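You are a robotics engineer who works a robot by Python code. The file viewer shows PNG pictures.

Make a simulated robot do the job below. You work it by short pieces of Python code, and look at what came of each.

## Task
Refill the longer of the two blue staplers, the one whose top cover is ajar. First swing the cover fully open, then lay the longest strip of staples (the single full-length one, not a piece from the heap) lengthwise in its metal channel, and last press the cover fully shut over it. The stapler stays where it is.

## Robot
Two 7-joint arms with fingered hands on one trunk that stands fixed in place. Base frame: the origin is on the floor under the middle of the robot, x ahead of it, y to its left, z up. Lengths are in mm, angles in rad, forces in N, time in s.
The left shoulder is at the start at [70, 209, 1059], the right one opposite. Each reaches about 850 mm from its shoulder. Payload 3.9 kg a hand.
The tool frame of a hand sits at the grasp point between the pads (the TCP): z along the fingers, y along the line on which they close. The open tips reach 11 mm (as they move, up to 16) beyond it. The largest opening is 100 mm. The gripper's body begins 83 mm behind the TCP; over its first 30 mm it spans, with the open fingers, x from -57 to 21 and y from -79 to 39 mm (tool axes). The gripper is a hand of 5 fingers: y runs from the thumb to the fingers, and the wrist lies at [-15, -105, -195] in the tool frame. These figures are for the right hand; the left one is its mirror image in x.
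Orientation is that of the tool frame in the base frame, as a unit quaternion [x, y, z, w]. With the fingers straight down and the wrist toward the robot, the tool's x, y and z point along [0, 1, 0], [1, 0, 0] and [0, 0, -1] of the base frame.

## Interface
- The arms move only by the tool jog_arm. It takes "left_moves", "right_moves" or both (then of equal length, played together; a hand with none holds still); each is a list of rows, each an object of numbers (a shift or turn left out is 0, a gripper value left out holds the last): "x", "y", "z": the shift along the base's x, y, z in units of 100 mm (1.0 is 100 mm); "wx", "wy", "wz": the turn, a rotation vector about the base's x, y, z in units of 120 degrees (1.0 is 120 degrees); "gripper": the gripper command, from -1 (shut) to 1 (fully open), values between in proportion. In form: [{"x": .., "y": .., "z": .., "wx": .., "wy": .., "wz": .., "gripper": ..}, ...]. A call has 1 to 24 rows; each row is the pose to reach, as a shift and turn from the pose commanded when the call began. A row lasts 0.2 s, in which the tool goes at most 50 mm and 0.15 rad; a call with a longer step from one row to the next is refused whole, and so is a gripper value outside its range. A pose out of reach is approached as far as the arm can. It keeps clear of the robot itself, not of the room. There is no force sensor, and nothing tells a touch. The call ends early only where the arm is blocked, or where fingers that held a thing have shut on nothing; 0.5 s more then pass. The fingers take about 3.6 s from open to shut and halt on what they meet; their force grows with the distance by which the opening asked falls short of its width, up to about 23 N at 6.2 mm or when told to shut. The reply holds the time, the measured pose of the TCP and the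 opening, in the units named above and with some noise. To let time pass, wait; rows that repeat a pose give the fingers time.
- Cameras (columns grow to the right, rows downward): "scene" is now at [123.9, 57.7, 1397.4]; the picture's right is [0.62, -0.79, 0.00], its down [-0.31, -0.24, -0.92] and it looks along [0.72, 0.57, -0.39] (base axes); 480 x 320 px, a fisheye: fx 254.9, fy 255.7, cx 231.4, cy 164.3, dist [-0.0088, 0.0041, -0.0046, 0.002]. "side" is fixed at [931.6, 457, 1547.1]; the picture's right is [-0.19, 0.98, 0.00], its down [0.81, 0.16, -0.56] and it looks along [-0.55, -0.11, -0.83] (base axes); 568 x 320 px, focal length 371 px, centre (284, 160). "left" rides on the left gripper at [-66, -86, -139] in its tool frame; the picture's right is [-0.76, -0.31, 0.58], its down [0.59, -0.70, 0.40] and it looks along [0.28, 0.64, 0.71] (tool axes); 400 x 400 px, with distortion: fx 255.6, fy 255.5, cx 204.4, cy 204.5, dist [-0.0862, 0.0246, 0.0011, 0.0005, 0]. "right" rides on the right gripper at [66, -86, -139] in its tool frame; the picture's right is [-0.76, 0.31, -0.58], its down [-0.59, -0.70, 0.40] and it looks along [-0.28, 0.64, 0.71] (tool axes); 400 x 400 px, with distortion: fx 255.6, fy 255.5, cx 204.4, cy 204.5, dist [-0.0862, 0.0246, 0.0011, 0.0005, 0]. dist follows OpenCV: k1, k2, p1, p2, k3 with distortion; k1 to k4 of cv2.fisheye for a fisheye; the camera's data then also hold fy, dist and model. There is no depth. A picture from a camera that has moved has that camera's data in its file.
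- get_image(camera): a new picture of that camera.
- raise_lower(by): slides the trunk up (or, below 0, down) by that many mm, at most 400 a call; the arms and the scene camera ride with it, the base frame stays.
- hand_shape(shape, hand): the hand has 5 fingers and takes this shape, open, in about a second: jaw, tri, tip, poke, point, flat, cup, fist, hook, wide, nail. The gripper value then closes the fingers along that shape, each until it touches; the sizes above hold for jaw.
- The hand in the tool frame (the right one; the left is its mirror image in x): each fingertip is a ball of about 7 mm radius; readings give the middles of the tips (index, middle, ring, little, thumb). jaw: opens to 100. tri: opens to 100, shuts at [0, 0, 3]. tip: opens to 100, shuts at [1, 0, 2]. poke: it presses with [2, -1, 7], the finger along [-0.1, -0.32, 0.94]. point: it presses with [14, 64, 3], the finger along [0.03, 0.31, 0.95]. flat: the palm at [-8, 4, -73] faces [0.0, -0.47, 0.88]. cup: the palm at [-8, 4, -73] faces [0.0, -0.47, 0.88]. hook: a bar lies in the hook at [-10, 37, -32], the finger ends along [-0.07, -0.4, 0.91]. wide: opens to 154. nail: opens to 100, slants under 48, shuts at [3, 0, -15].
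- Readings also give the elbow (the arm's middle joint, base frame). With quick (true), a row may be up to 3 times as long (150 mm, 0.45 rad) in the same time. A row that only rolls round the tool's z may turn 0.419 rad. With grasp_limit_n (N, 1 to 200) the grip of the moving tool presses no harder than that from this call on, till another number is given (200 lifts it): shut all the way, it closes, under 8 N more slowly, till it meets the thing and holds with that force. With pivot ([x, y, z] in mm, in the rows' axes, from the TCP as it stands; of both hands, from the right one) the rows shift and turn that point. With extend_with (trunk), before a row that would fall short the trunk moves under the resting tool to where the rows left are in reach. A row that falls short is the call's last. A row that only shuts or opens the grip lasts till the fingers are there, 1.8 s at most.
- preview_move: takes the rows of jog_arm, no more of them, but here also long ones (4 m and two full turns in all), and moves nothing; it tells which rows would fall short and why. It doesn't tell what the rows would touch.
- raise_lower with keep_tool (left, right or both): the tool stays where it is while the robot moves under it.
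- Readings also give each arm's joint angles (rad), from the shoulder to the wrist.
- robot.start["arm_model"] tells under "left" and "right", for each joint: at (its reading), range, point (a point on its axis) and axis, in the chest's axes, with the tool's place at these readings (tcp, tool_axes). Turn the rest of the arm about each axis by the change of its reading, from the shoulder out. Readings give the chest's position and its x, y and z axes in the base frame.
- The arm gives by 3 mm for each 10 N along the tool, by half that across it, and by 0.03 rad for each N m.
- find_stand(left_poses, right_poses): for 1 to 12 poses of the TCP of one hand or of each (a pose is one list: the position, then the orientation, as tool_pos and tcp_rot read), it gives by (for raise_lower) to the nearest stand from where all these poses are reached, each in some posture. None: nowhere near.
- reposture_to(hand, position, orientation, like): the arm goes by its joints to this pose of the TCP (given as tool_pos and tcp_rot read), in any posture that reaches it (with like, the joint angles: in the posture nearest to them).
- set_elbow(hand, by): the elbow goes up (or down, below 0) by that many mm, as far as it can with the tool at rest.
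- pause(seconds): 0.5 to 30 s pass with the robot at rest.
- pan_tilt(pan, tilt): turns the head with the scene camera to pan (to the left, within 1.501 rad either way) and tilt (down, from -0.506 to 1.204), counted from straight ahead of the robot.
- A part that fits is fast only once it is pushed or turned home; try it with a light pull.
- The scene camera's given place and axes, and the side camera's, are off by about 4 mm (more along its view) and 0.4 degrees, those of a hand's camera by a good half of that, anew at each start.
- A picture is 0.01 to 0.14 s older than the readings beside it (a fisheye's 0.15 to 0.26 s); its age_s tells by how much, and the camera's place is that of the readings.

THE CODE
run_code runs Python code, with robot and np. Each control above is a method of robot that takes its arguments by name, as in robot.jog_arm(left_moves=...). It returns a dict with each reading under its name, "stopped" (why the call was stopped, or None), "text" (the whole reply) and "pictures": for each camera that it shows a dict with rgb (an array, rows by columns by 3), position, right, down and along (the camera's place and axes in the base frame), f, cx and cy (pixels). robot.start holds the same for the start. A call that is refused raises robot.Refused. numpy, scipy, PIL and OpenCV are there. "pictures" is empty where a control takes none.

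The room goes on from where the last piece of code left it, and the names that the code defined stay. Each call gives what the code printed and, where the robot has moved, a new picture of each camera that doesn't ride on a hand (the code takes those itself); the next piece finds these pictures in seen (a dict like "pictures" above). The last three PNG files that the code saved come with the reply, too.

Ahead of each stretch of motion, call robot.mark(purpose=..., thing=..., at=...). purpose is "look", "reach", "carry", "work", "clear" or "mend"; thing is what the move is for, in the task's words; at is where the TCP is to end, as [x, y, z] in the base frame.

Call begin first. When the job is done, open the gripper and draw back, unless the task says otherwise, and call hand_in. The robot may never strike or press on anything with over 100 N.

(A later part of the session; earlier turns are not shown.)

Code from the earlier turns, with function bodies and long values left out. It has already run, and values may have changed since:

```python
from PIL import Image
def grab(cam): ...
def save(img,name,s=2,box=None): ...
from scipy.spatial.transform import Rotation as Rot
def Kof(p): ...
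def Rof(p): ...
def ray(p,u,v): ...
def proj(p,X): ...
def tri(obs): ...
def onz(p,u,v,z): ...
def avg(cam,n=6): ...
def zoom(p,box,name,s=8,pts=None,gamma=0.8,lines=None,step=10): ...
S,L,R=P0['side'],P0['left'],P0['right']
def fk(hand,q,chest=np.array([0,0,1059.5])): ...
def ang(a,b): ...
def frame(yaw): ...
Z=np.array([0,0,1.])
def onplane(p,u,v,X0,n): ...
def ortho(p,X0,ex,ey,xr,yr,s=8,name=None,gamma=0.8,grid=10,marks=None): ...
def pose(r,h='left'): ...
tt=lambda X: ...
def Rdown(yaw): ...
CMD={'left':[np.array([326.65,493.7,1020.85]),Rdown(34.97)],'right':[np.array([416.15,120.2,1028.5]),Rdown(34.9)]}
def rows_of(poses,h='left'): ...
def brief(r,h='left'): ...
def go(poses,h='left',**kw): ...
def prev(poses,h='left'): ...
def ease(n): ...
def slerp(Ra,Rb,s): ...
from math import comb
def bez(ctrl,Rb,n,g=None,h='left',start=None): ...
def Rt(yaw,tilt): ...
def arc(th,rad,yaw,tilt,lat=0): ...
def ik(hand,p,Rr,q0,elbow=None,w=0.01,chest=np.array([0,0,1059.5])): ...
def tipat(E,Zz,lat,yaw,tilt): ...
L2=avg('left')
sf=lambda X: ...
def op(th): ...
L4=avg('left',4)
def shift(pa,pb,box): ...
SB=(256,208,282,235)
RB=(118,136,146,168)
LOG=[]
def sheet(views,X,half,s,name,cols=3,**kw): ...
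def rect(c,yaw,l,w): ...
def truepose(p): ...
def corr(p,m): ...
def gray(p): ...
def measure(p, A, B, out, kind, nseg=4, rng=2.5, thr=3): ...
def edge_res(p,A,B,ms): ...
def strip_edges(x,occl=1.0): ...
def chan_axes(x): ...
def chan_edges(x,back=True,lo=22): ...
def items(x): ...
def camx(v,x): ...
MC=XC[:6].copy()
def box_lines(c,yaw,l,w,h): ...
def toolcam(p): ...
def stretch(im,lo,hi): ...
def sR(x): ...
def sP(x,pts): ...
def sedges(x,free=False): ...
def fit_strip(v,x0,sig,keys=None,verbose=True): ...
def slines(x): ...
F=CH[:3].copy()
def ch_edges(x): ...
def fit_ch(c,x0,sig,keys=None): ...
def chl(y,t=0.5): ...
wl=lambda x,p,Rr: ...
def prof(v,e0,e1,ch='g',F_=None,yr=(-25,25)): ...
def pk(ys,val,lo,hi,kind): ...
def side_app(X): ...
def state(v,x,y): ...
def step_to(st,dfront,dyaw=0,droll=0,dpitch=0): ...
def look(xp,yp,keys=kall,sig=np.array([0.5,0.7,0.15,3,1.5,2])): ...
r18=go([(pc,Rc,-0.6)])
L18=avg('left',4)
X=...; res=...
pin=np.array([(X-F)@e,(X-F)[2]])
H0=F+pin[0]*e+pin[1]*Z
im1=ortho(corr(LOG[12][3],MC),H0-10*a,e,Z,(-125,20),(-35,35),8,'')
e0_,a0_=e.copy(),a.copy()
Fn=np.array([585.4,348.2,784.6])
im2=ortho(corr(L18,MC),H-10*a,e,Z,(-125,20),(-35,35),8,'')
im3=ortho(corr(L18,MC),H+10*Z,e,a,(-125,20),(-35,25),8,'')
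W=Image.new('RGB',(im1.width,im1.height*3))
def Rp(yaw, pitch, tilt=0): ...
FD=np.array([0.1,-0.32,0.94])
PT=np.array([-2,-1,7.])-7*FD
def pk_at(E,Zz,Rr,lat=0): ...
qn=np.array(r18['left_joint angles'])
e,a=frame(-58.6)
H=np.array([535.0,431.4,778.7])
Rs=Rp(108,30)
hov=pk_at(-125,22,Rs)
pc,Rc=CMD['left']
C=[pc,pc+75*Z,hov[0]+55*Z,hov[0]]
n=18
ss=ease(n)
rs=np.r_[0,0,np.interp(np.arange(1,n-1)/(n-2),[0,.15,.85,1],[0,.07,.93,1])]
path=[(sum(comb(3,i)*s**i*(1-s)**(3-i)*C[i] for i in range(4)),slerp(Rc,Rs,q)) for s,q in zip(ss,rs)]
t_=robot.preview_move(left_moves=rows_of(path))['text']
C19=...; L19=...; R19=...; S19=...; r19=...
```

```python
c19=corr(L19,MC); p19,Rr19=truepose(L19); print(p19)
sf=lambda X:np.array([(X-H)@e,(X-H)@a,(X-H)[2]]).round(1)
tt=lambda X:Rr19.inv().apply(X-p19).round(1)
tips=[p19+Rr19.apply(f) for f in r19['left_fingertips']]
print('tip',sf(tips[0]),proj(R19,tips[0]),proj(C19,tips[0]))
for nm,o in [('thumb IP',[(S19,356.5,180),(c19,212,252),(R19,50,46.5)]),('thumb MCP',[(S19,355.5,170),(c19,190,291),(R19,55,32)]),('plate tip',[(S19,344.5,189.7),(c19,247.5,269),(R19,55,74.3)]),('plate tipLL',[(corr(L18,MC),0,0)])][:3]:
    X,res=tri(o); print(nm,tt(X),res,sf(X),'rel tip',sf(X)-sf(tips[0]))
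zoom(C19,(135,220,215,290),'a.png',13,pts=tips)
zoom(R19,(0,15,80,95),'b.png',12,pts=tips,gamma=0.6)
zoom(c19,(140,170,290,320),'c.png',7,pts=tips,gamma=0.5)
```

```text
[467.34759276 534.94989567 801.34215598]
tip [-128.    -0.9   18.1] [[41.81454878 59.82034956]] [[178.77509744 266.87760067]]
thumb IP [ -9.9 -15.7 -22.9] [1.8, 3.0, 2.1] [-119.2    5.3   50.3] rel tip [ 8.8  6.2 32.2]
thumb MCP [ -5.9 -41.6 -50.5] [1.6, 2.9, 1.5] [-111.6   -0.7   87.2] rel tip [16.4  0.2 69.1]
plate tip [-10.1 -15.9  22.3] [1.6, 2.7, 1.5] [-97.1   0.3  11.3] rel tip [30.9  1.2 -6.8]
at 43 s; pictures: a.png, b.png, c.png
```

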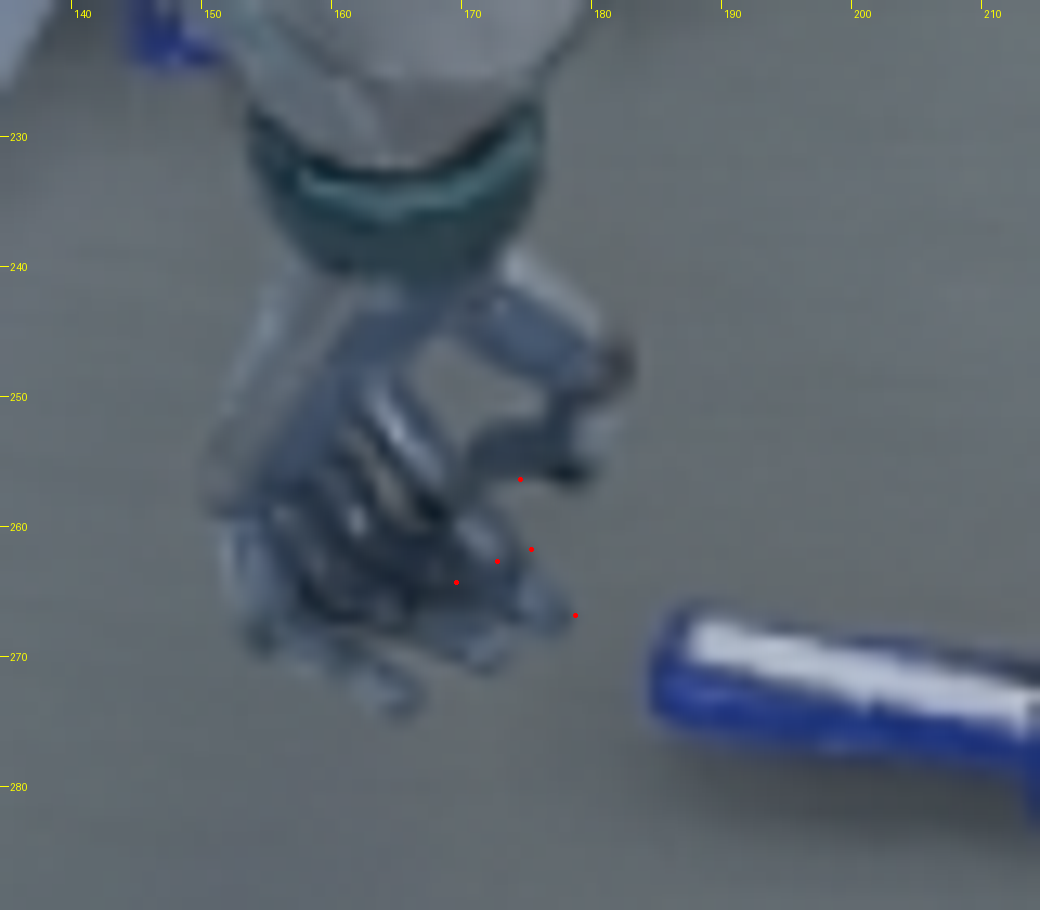

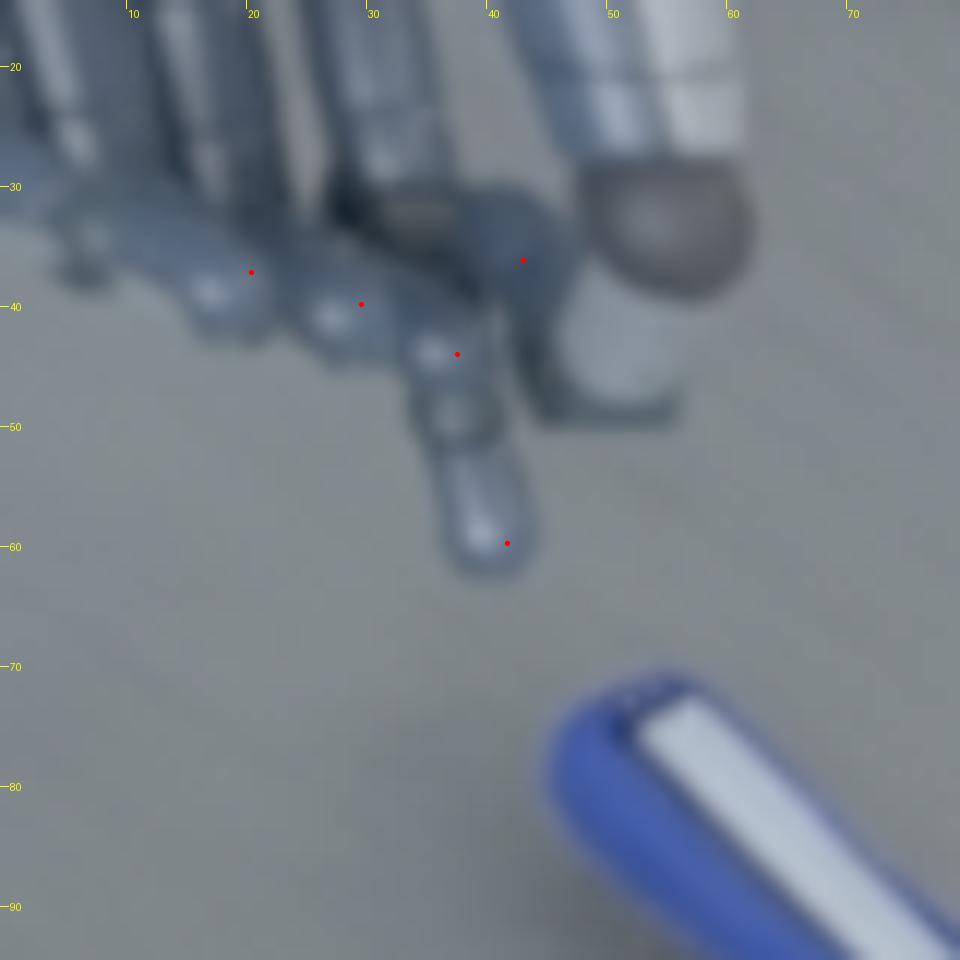

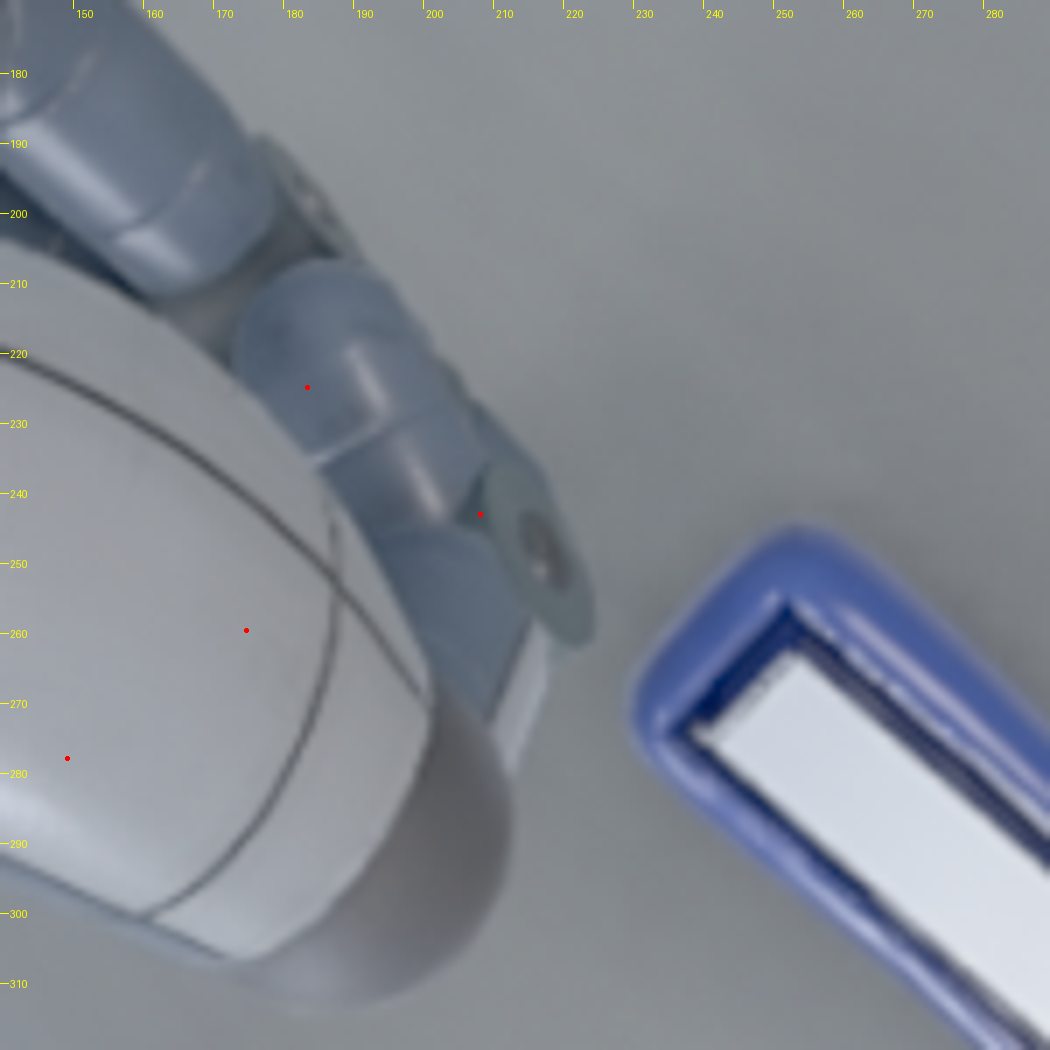

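```python
PT=np.array([-14,62,-3.]); OFF=np.array([0.2,1.4,0])
def pk_at(E,Zz,Rr,lat=0): return (H+E*e+Zz*Z+lat*a-Rr.apply(PT)+OFF,Rr)
def cl(th,dn=0):
    rho=np.interp(th,[0,90,135,174],[87,93,96.5,98]); n_=np.interp(th,[0,150,174],[32,32,33])+dn
    pit=np.interp(th,[0,15,90,130,174],[22,24,58,70,70]); t=np.radians(th)
    return pk_at(rho*np.cos(t)-n_*np.sin(t),2.7+rho*np.sin(t)+n_*np.cos(t),Rp(108,pit))
R70=Rp(108,70)
chk=[pk_at(-125,-14,R70),cl(174)]+[cl(t) for t in range(160,-1,-16)]
t_=robot.preview_move(left_moves=rows_of(chk))['text']; print(t_)
qq=np.array(r19['left_joint angles'])
for ps in chk[::2]:
    o=ik('left',*ps,qq); qq=o[0]; print(o)
if t_.startswith('every'):
    robot.mark(purpose='reach',thing='cover of the longer blue stapler',at=[float(v) for v in cl(174)[0].round()])
    r20=robot.hand_shape(shape='point',hand='left'); brief(r20)
    PT=np.array(r20['left_fingertips'][0]); pc,Rc=CMD['left']; s0=sf(pc+Rc.apply(PT)-OFF); print(s0)
    path=[]
    for s in ease(9):
        path.append(pk_at(s0[0]+(-119-s0[0])*s,s0[2]+(-18-s0[2])*s**2,slerp(Rc,R70,s),s0[1]*(1-s)))
    r20=go(path)
    L20,S20,R20,C20=avg('left'),avg('side'),avg('right'),avg('scene')
    p20,Rr20=truepose(L20); tip=p20+Rr20.apply(r20['left_fingertips'][0]); print(sf(tip))
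    zoom(corr(L20,MC),(0,0,400,400),'a.png',2.5,pts=[tip],step=50); zoom(S20,(245,140,425,250),'b.png',7,pts=[tip]); zoom(C20,(125,215,265,305),'c.png',8,pts=[tip])
```

```text
every row is in reach
left fingertips at the last pose, as now bent (base frame): [[586.0, 304.0, 830.0], [576.0, 297.0, 863.0], [563.0, 290.0, 873.0], [549.0, 289.0, 876.0], [590.0, 315.0, 868.0]]
(array([ 2.58,  1.18, -0.18,  1.16,  0.15, -1.5 ,  1.56]), 0.0, array([ 151.,  477., 1132.]), array([404., 648., 987.]))
(array([ 2.64,  1.14, -0.21,  1.22,  0.15, -1.47,  1.61]), 0.0, array([ 151.,  473., 1147.]), array([ 416.,  629., 1007.]))
(array([ 2.78,  1.05, -0.26,  1.28,  0.19, -1.52,  1.71]), 0.0, array([ 146.,  462., 1178.]), array([ 426.,  611., 1061.]))
(array([ 2.79,  0.84, -0.23,  1.42,  0.12, -1.4 ,  1.83]), 0.0, array([ 162.,  428., 1225.]), array([ 461.,  537., 1112.]))
(array([ 2.68,  0.57, -0.15,  1.51,  0.05, -1.27,  1.98]), 0.0, array([ 202.,  368., 1262.]), array([ 506.,  436., 1131.]))
(array([ 2.52,  0.29, -0.08,  1.5 ,  0.  , -1.19,  2.15]), 0.0, array([ 255.,  293., 1266.]), array([ 551.,  334., 1107.]))
(array([ 2.34,  0.11, -0.06,  1.43, -0.03, -1.16,  2.28]), 0.0, array([ 296.,  241., 1238.]), array([ 579.,  271., 1054.]))
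t 44.8 stopped None
left pos [468.5 534.3 801. ] err [ 0.9 -2.1 -0.7] rot err deg [ 0.11 -0.24  0.18] open 0.1
tips [[-13.4, 65.8, -5.0], [8.4, -19.0, -41.7], [22.6, -20.2, -41.8], [34.5, -18.7, -47.9], [-18.9, 32.3, -24.3]]
q [2.541, 0.679, -0.391, 1.475, -0.258, -0.981, 1.766] elbow [214.7, 395.4, 1224.1] chest [-0.2, -0.4, 1058.4]
[-178.5   23.1   -5.6]
t 47.1 stopped None
left pos [470.2 502.7 820.2] err [ 1.3 -1.7 -0.6] rot err deg [-0.1  -0.08  0.17] open 93.2
tips [[-13.9, 62.2, -3.9], [9.2, -19.1, -45.0], [23.4, -21.5, -50.2], [33.9, -19.9, -55.5], [-17.7, 30.0, -24.7]]
q [2.58, 1.169, -0.178, 1.185, 0.152, -1.468, 1.564] elbow [152.4, 476.0, 1133.4] chest [0.6, 0.2, 1058.6]
[-116.7   -1.1  -15.3]
at 47 s; pictures: scene, side, a.png, b.png, c.png
```

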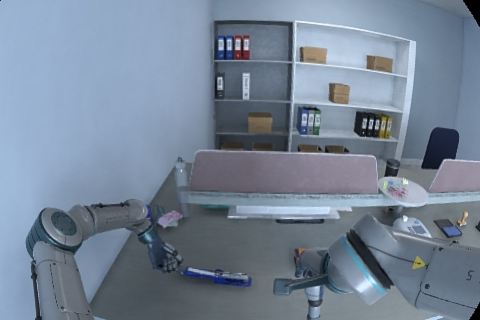

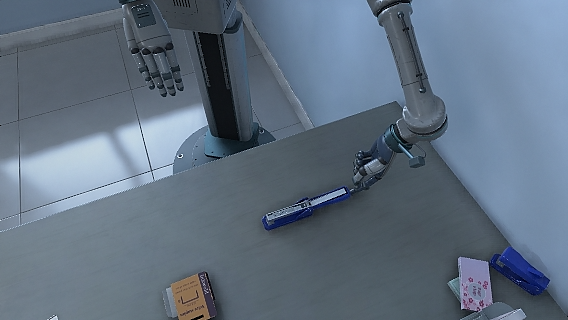

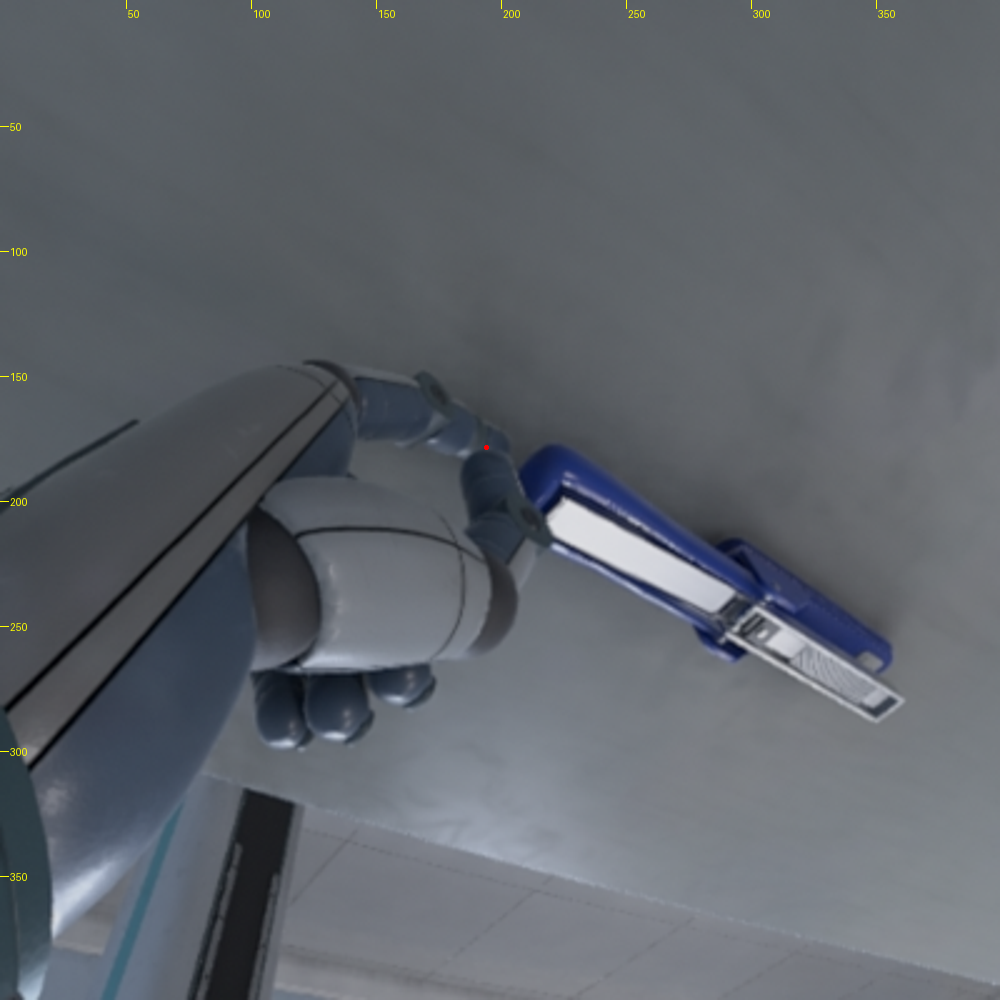

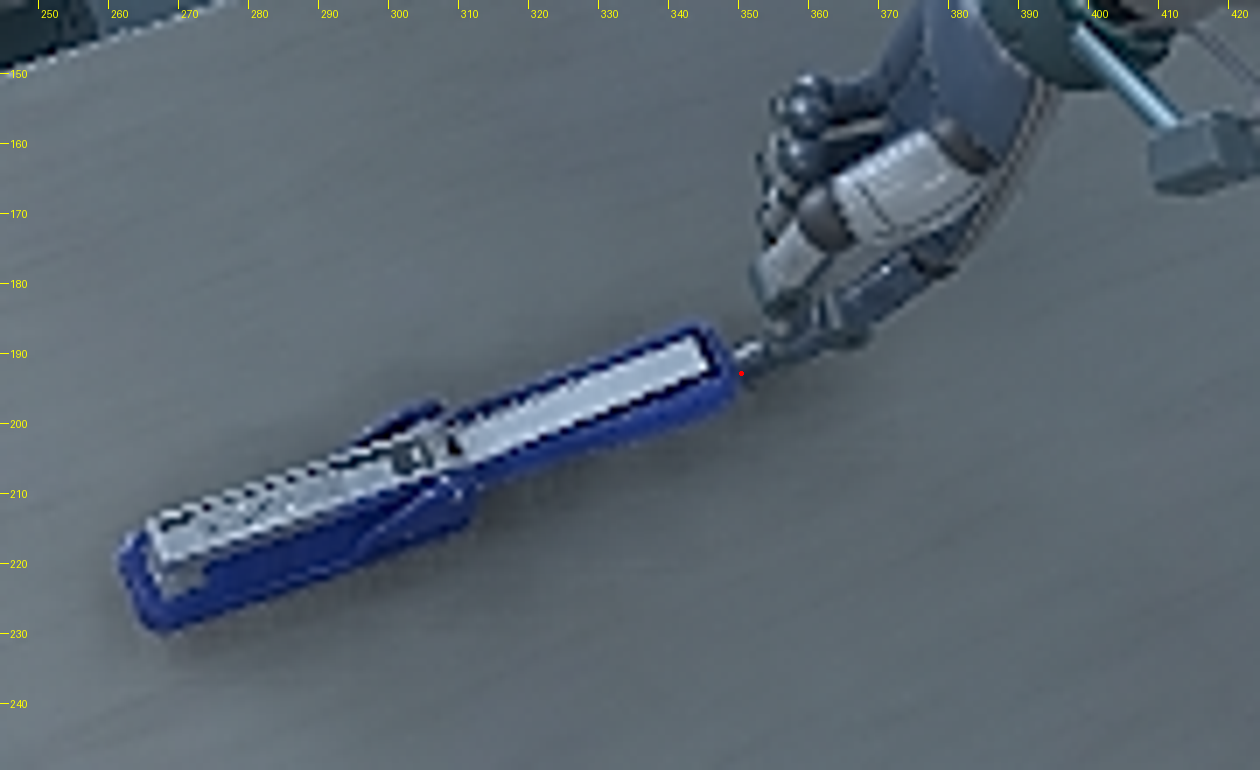

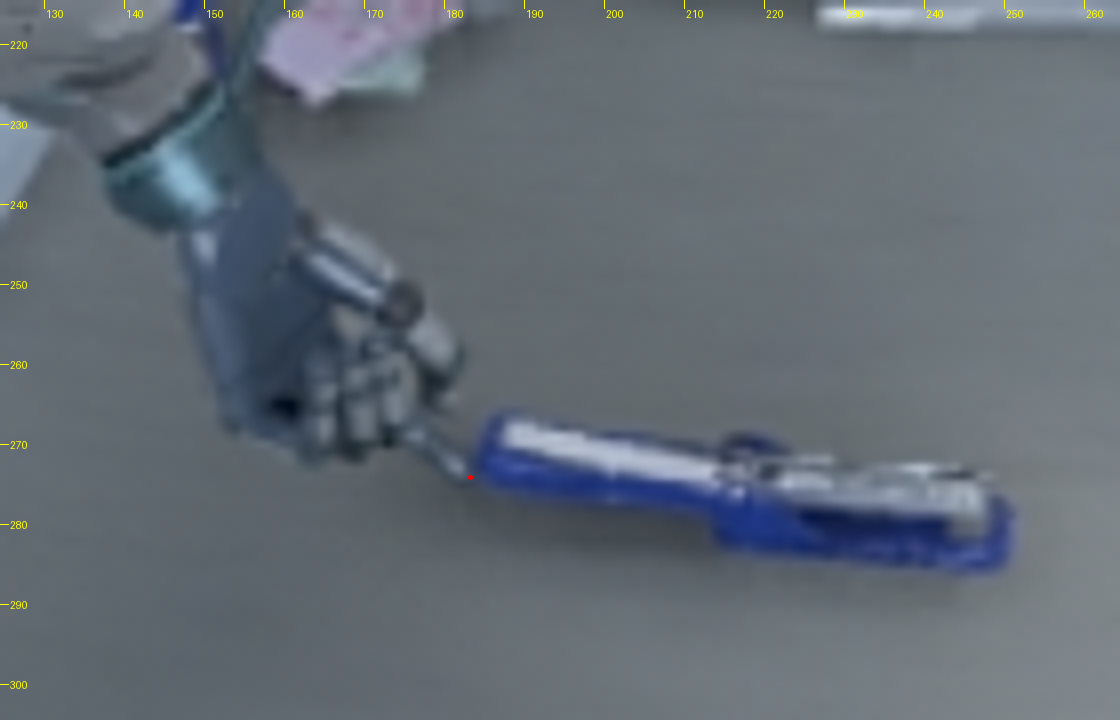

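```python
PT=np.array(r20['left_fingertips'][0]); OFF=np.array([-0.3,1.4,0])
print(sf(cl(174)[0]+R70.apply(PT)-OFF))
r21=go([pk_at(-114,-19,R70),pk_at(-107,-19.5,R70),pk_at(-102,-19.3,R70)])
S21=avg('side',3); print(shift(S20,S21,SB),shift(S20,S21,(318,186,342,210)))
robot.mark(purpose='work',thing='cover of the longer blue stapler',at=[float(v) for v in cl(0)[0].round()])
if np.linalg.norm(shift(S20,S21,SB))<1:
    r21=go([cl(174-34*s) for s in ease(7)])
L21,S21,R21,C21=avg('left',4),avg('side',4),avg('right',4),avg('scene',4)
print(shift(S20,S21,SB))
save(L21['rgb'],'a.png',2.5); zoom(S21,(245,130,425,250),'b.png',7); zoom(C21,(125,205,265,305),'c.png',8)
```

```text
[-100.9   -0.   -19.9]
t 48.2 stopped None
left pos [475.9 491.  816.8] err [-0.1 -0.8  0.3] rot err deg [-0.1  -0.11  0.33] open 0.0
tips [[-13.9, 62.2, -3.9], [9.2, -19.1, -45.0], [23.4, -21.5, -50.2], [33.9, -19.9, -55.5], [-17.7, 30.0, -24.7]]
q [2.56, 1.154, -0.162, 1.218, 0.143, -1.421, 1.562] elbow [154.1, 475.7, 1136.7] chest [0.6, 0.3, 1058.6]
[ 0.03 -0.05] [-0.16  0.05]
t 50.1 stopped None
left pos [481.  485.3 876.5] err [ 1.1 -0.3  0.3] rot err deg [-0.1  -0.11  0.33] open 93.0
tips [[-13.8, 62.0, -2.7], [9.2, -19.1, -45.0], [23.4, -21.5, -50.2], [33.9, -19.9, -55.5], [-17.7, 30.0, -24.7]]
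q [2.751, 1.087, -0.262, 1.26, 0.176, -1.513, 1.669] elbow [145.9, 467.6, 1165.0] chest [0.6, 0.3, 1059.1]
[-0.11 -0.09]
at 50 s; pictures: scene, side, a.png, b.png, c.png
```

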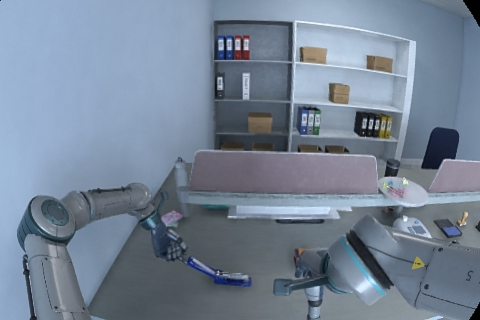

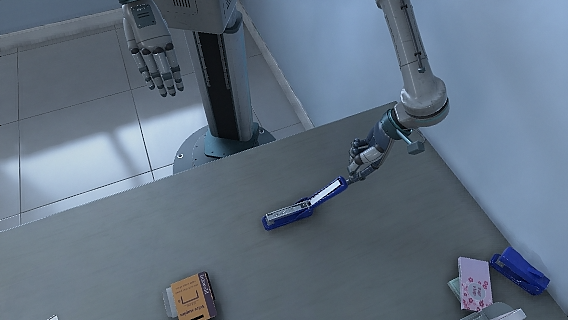

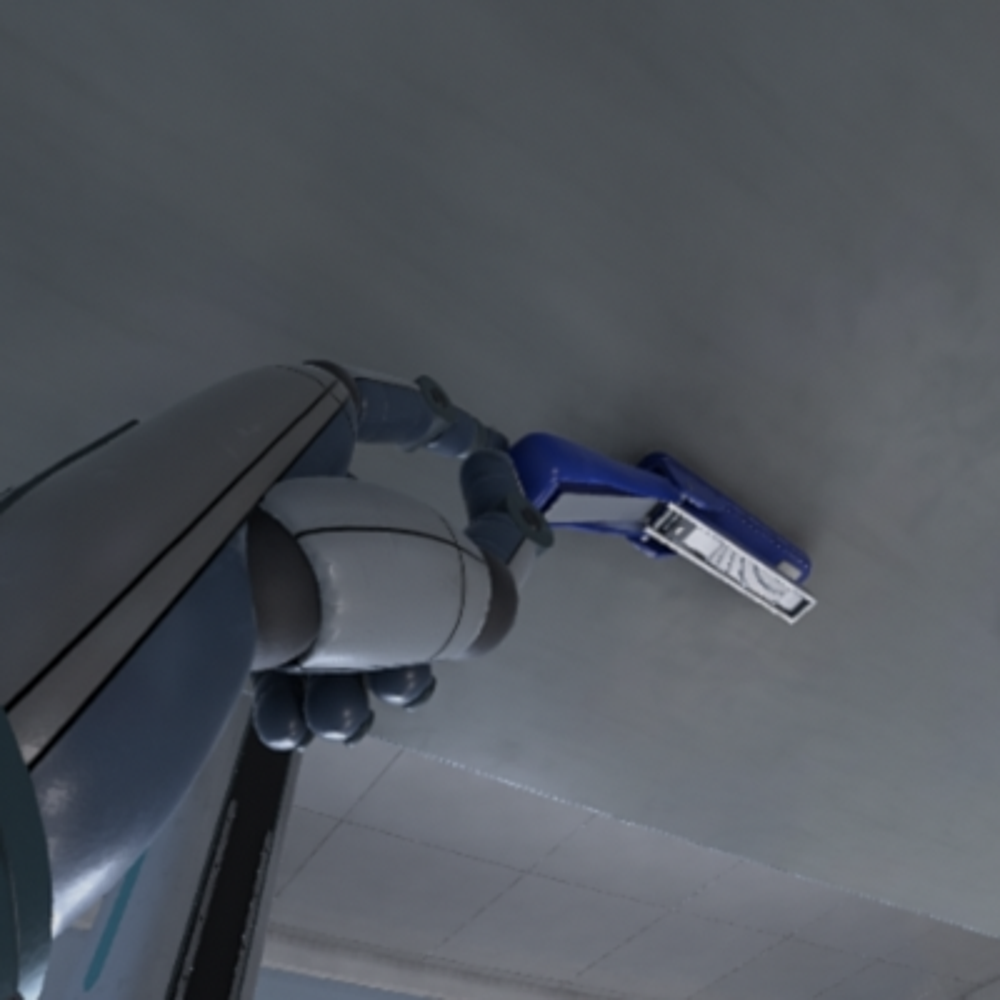

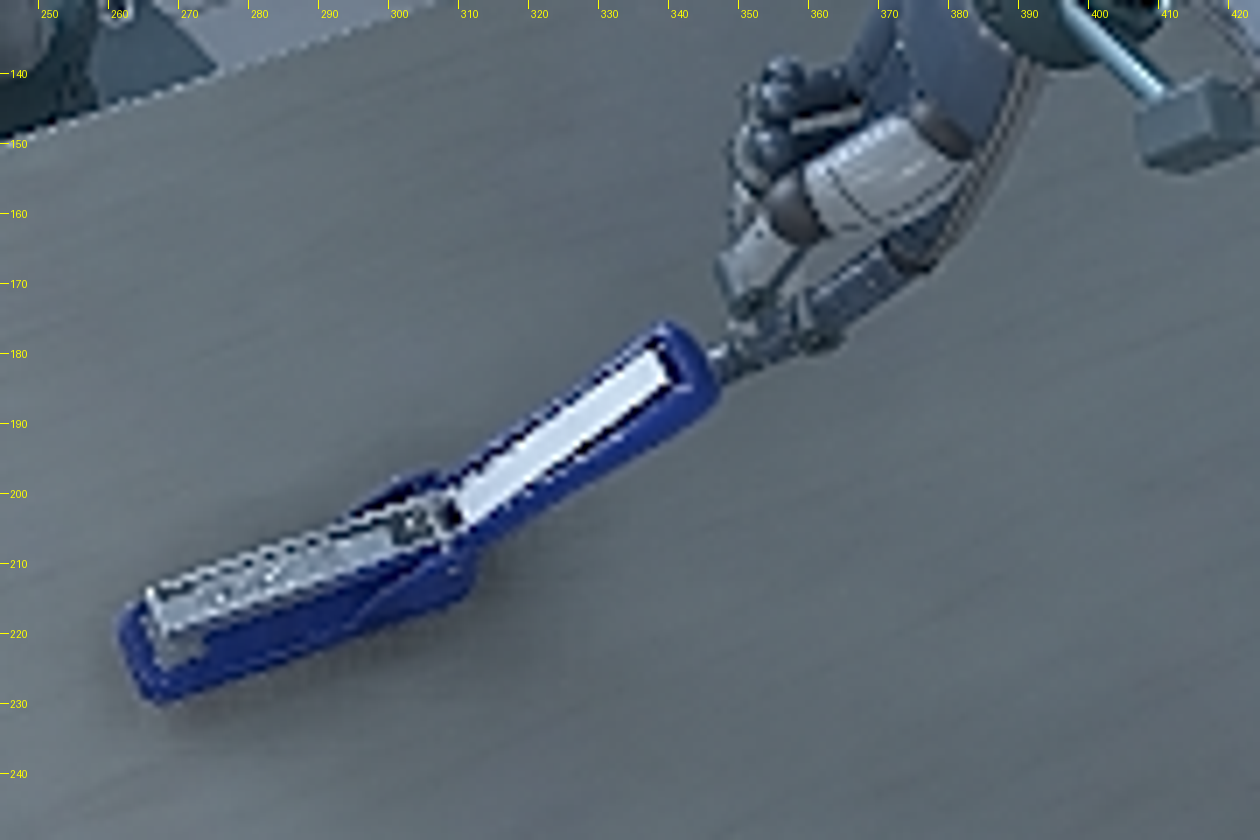

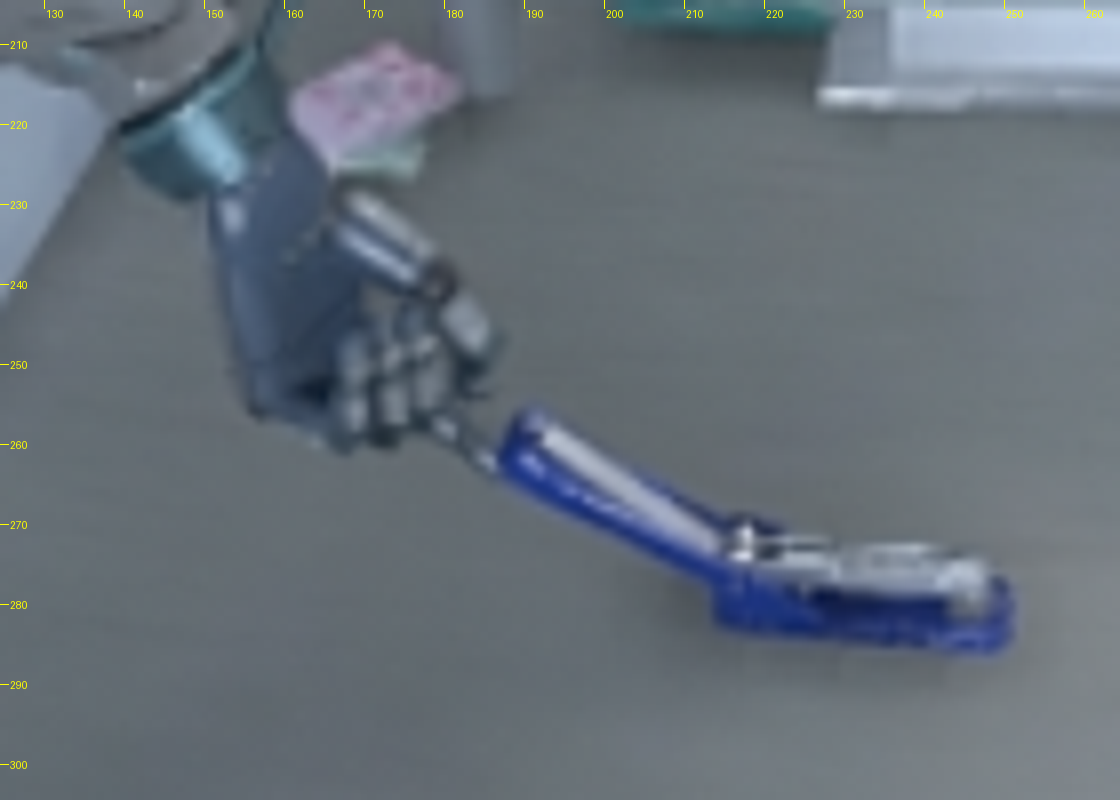

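```python
r22=go([cl(140-85*s) for s in ease(14)])
L22,S22,R22,C22=avg('left',4),avg('side',4),avg('right',4),avg('scene',4)
print(shift(R20,R22,RB))
save(L22['rgb'],'a.png',2.5); zoom(S22,(235,130,375,250),'b.png',7); zoom(R22,(60,50,190,180),'c.png',7)
```

```text
t 53.2 stopped None
left pos [549.6 356.9 912.9] err [-0.4 -3.2  0. ] rot err deg [ 0.25 -0.11  0.19] open 93.0
tips [[-14.1, 62.2, -4.0], [9.2, -19.1, -45.0], [23.4, -21.5, -50.2], [33.9, -19.9, -55.5], [-17.7, 30.0, -24.7]]
q [2.642, 0.476, -0.126, 1.522, 0.038, -1.234, 2.025] elbow [215.7, 343.0, 1267.5] chest [0.5, -0.0, 1059.1]
[-0.07 -0.19]
at 53 s; pictures: scene, side, a.png, b.png, c.png
```

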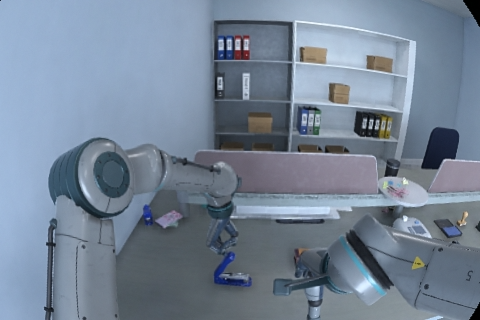

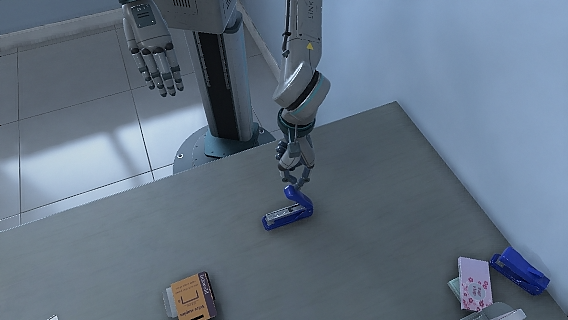

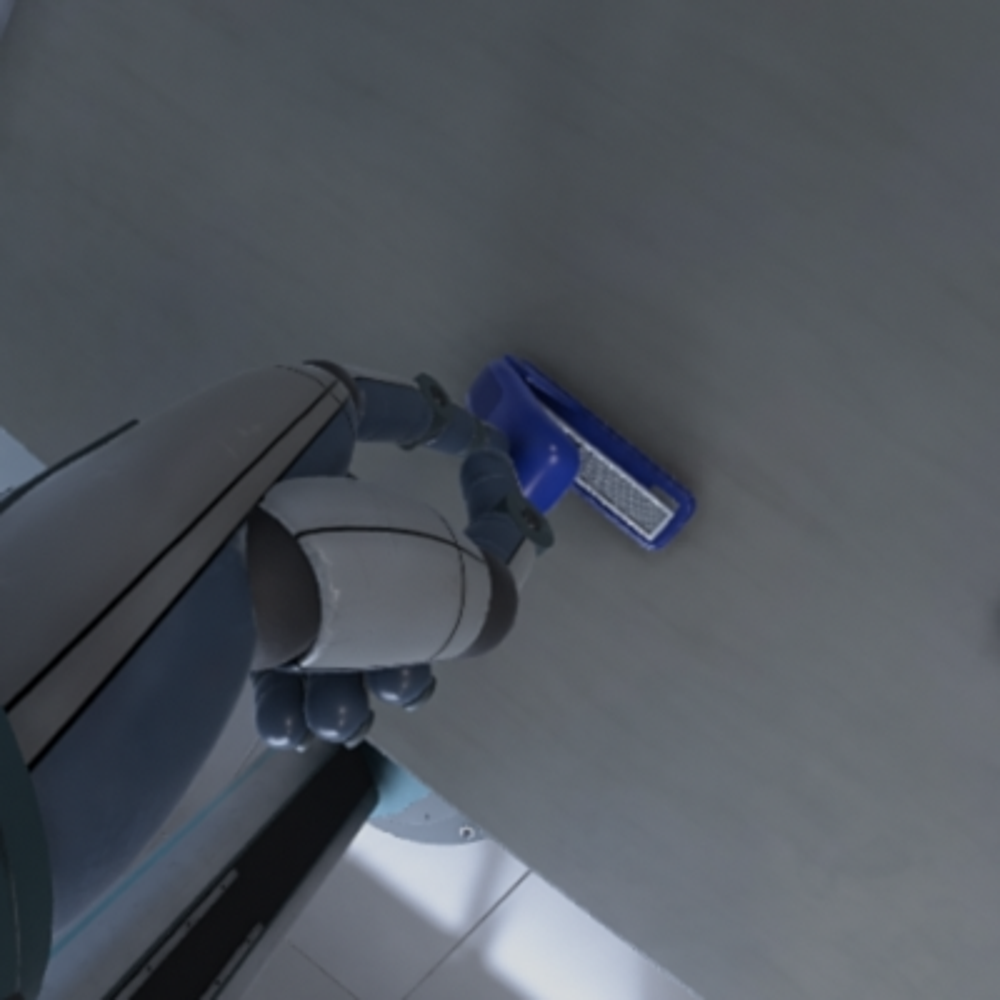

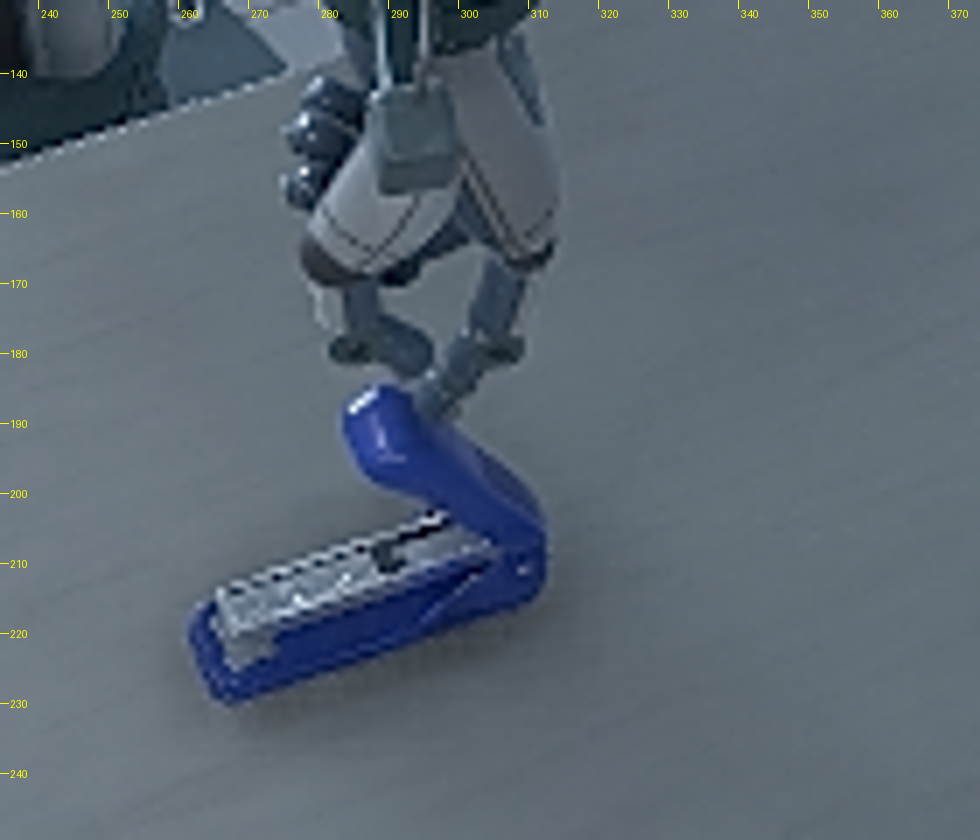

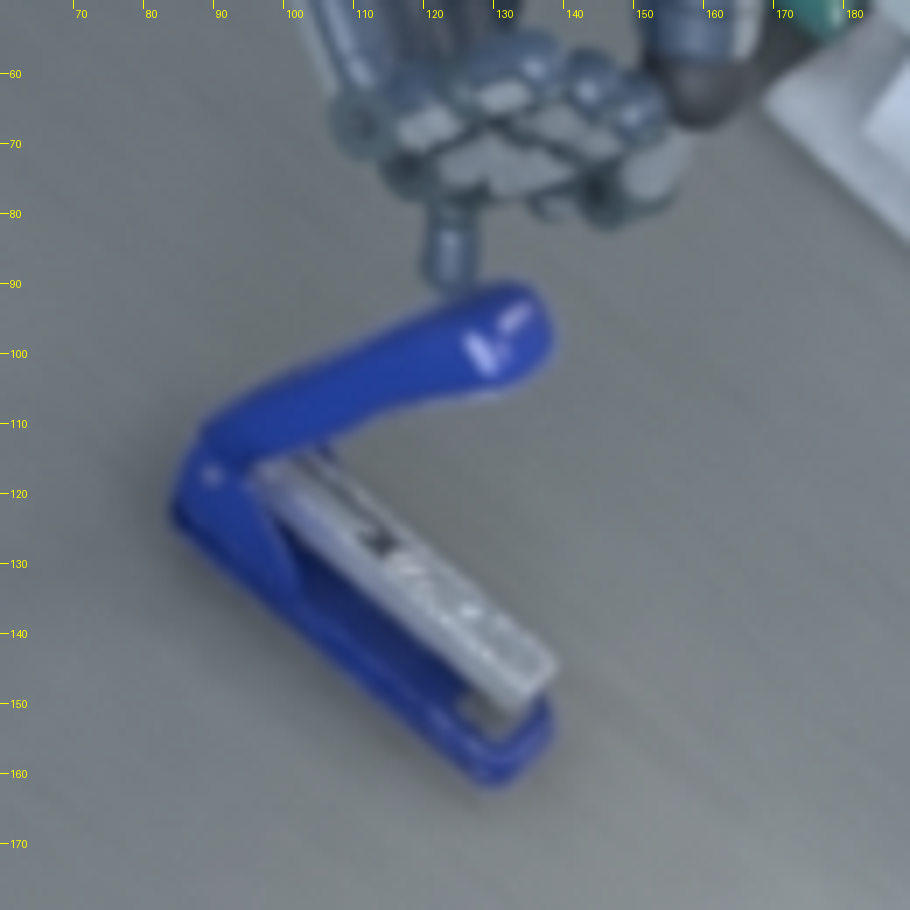

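```python
def tipnow(v,r): 
    p,Rr=truepose(v); return sf(p+Rr.apply(r['left_fingertips'][0]))
print(tipnow(L22,r22), sf(CMD['left'][0]+CMD['left'][1].apply(PT)-OFF))
OFF=np.array([0.2,2.0,0])
r23=go([cl(55-49*s) for s in ease(9)])
L23,S23,R23,C23=avg('left',4),avg('side',4),avg('right',4),avg('scene',4)
print(tipnow(L23,r23), sf(CMD['left'][0]+CMD['left'][1].apply(PT)-OFF))
zoom(L23,(130,100,280,250),'a.png',7,gamma=0.6); zoom(S23,(235,170,335,250),'b.png',10,gamma=0.6); zoom(R23,(70,85,180,180),'c.png',10,gamma=0.6)
```

```text
[27.1 -0.7 95.9] [25.8 -0.  95.3]
t 55.5 stopped None
left pos [583.6 301.5 842.6] err [-0.1 -0.3 -0.3] rot err deg [ 0.01  0.1  -0.05] open 93.0
tips [[-14.1, 62.2, -4.0], [9.2, -19.1, -45.0], [23.4, -21.5, -50.2], [33.9, -19.9, -55.5], [-17.7, 30.0, -24.7]]
q [2.363, 0.124, -0.063, 1.433, -0.019, -1.175, 2.271] elbow [291.5, 243.3, 1241.6] chest [-0.7, 0.2, 1060.8]
[82.2  0.1 44. ] [83.6 -0.  43.7]
at 55 s; pictures: scene, side, a.png, b.png, c.png
```

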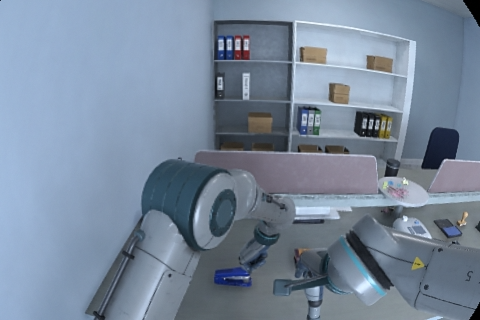

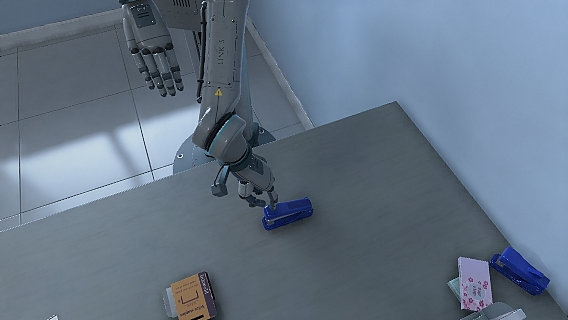

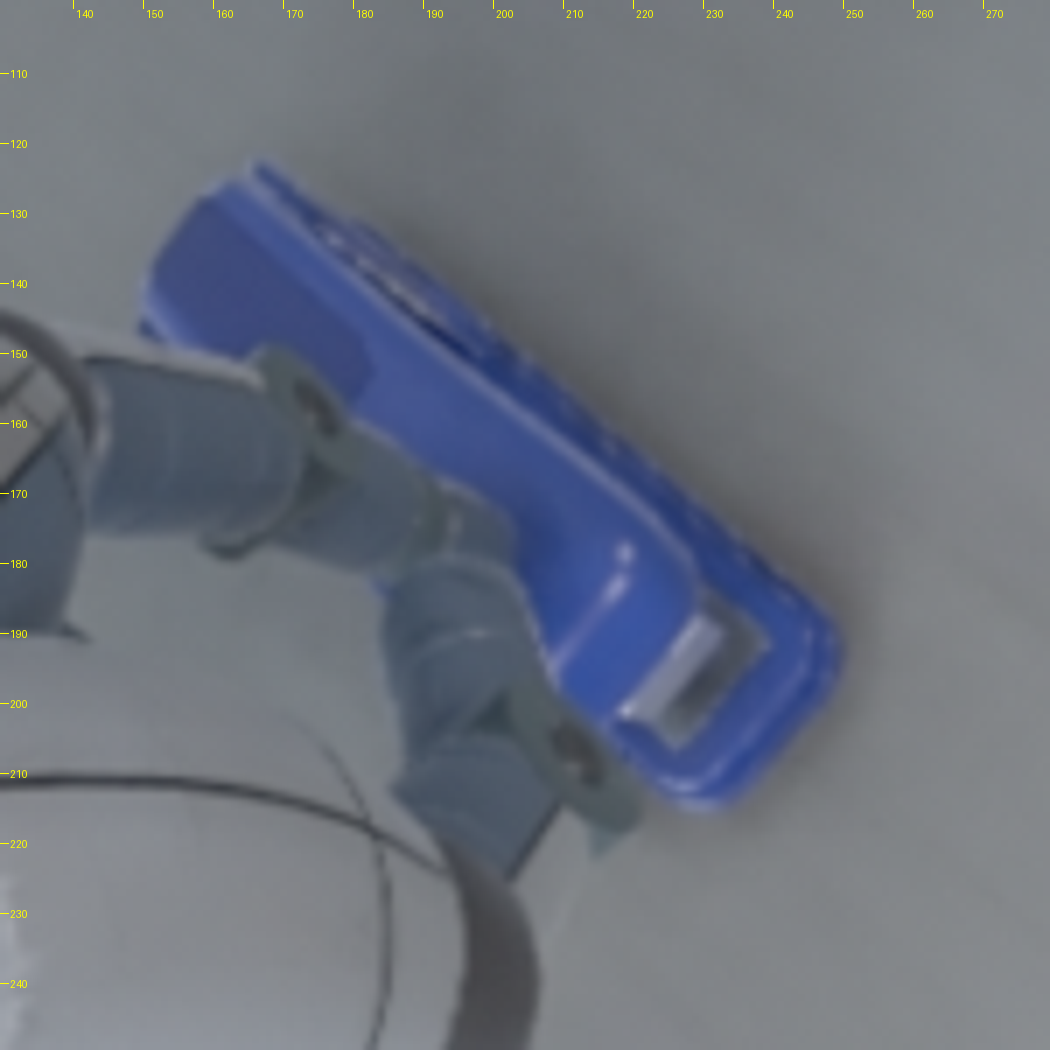

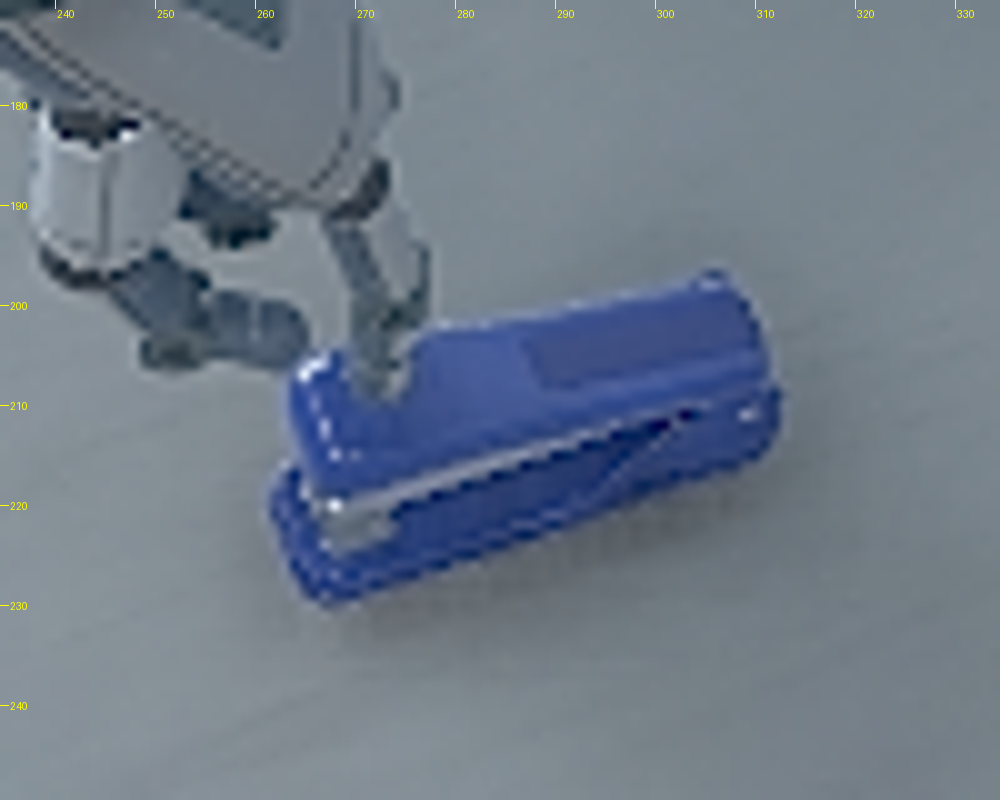

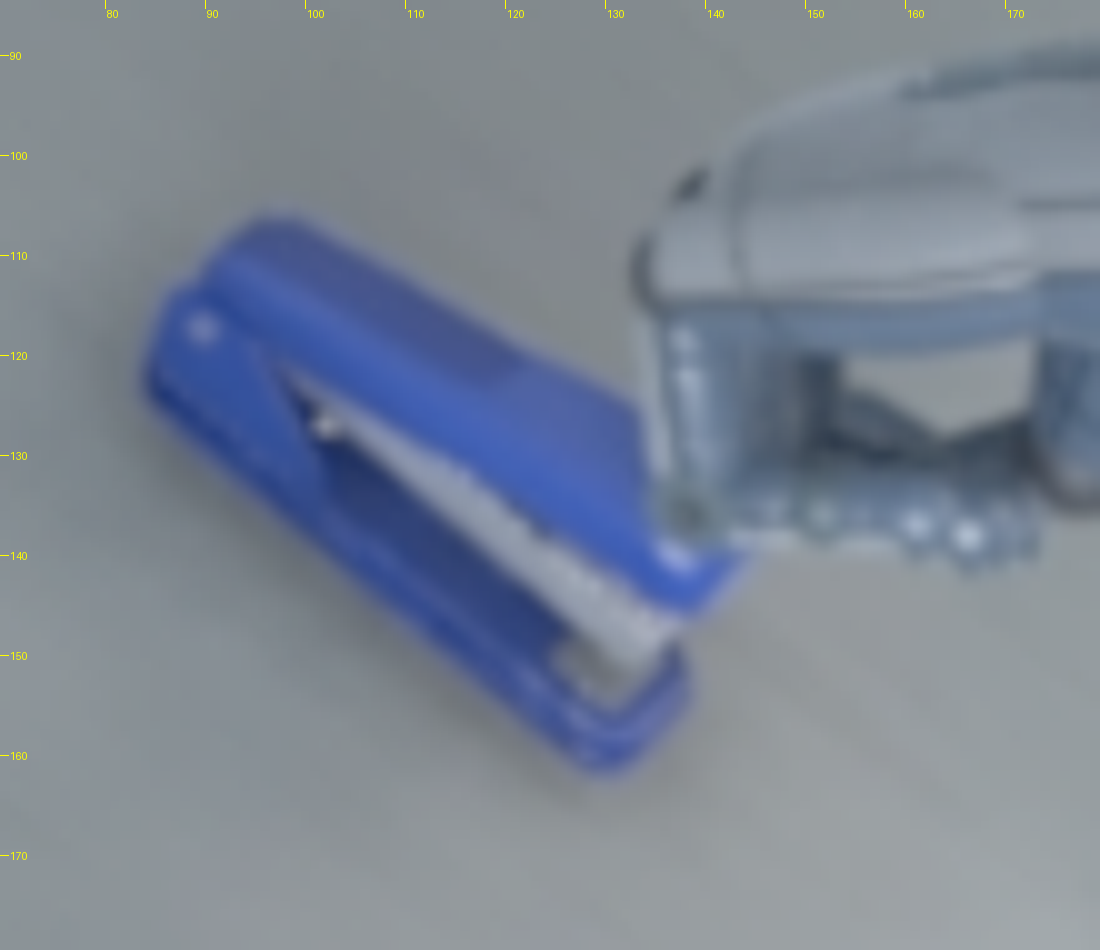

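```python
pz,Rz=CMD['left'][0].copy(),CMD['left'][1]
PR=[(0,L23,S23,R23,r23)]
def covedge(Rv):
    out=[]
    for e0,e1 in ((50,70),):
        A,xs,ys=ortho(Rv,H-10*a,e,Z,(e0,e1),(-15,75),10); A=A.mean(1)[::-1]; ys=ys[::-1]; g=A[:,0]
        out+=[pk(ys,g,-12,4,'rise'),pk(ys,g,2,22,'fall'),pk(ys,g,35,70,'rise')]
    return out
def press(ds):
    r=go([(pz-d*Z+0.3*min(d,11)*e,Rz) for d in ds])
    l_,s_,r_=avg('left',4),avg('side',4),avg('right',4); PR.append((ds[-1],l_,s_,r_,r))
    print('>>> d',ds[-1],'tip',tipnow(l_,r),'tcp err',(truepose(l_)[0]-CMD['left'][0]).round(1),'channel bottom, cover low, cover top',covedge(r_))
    zoom(l_,(130,100,280,250),'a.png',7,gamma=0.6); zoom(s_,(235,170,335,250),'b.png',10,gamma=0.6); zoom(r_,(70,85,180,180),'c.png',10,gamma=0.6)
print(covedge(R23))
press([4,8,11])
```

```text
[-2.5, 10.2, 50.3]
t 56.4 stopped None
left pos [585.7 296.5 833.1] err [ 0.3 -2.5  1.2] rot err deg [ 0.01  0.1  -0.05] open 93.0
tips [[-14.1, 62.2, -4.0], [9.2, -19.1, -45.0], [23.4, -21.5, -50.2], [33.9, -19.9, -55.5], [-17.7, 30.0, -24.7]]
q [2.34, 0.115, -0.061, 1.428, -0.021, -1.155, 2.272] elbow [295.5, 244.1, 1239.5] chest [-0.6, 0.3, 1060.8]
>>> d 11 tip [87.2  0.2 33.1] tcp err [-0.2 -2.3  0.3] channel bottom, cover low, cover top [-2.4, 5.3, 42.8]
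at 56 s; pictures: scene, side, a.png, b.png, c.png
```

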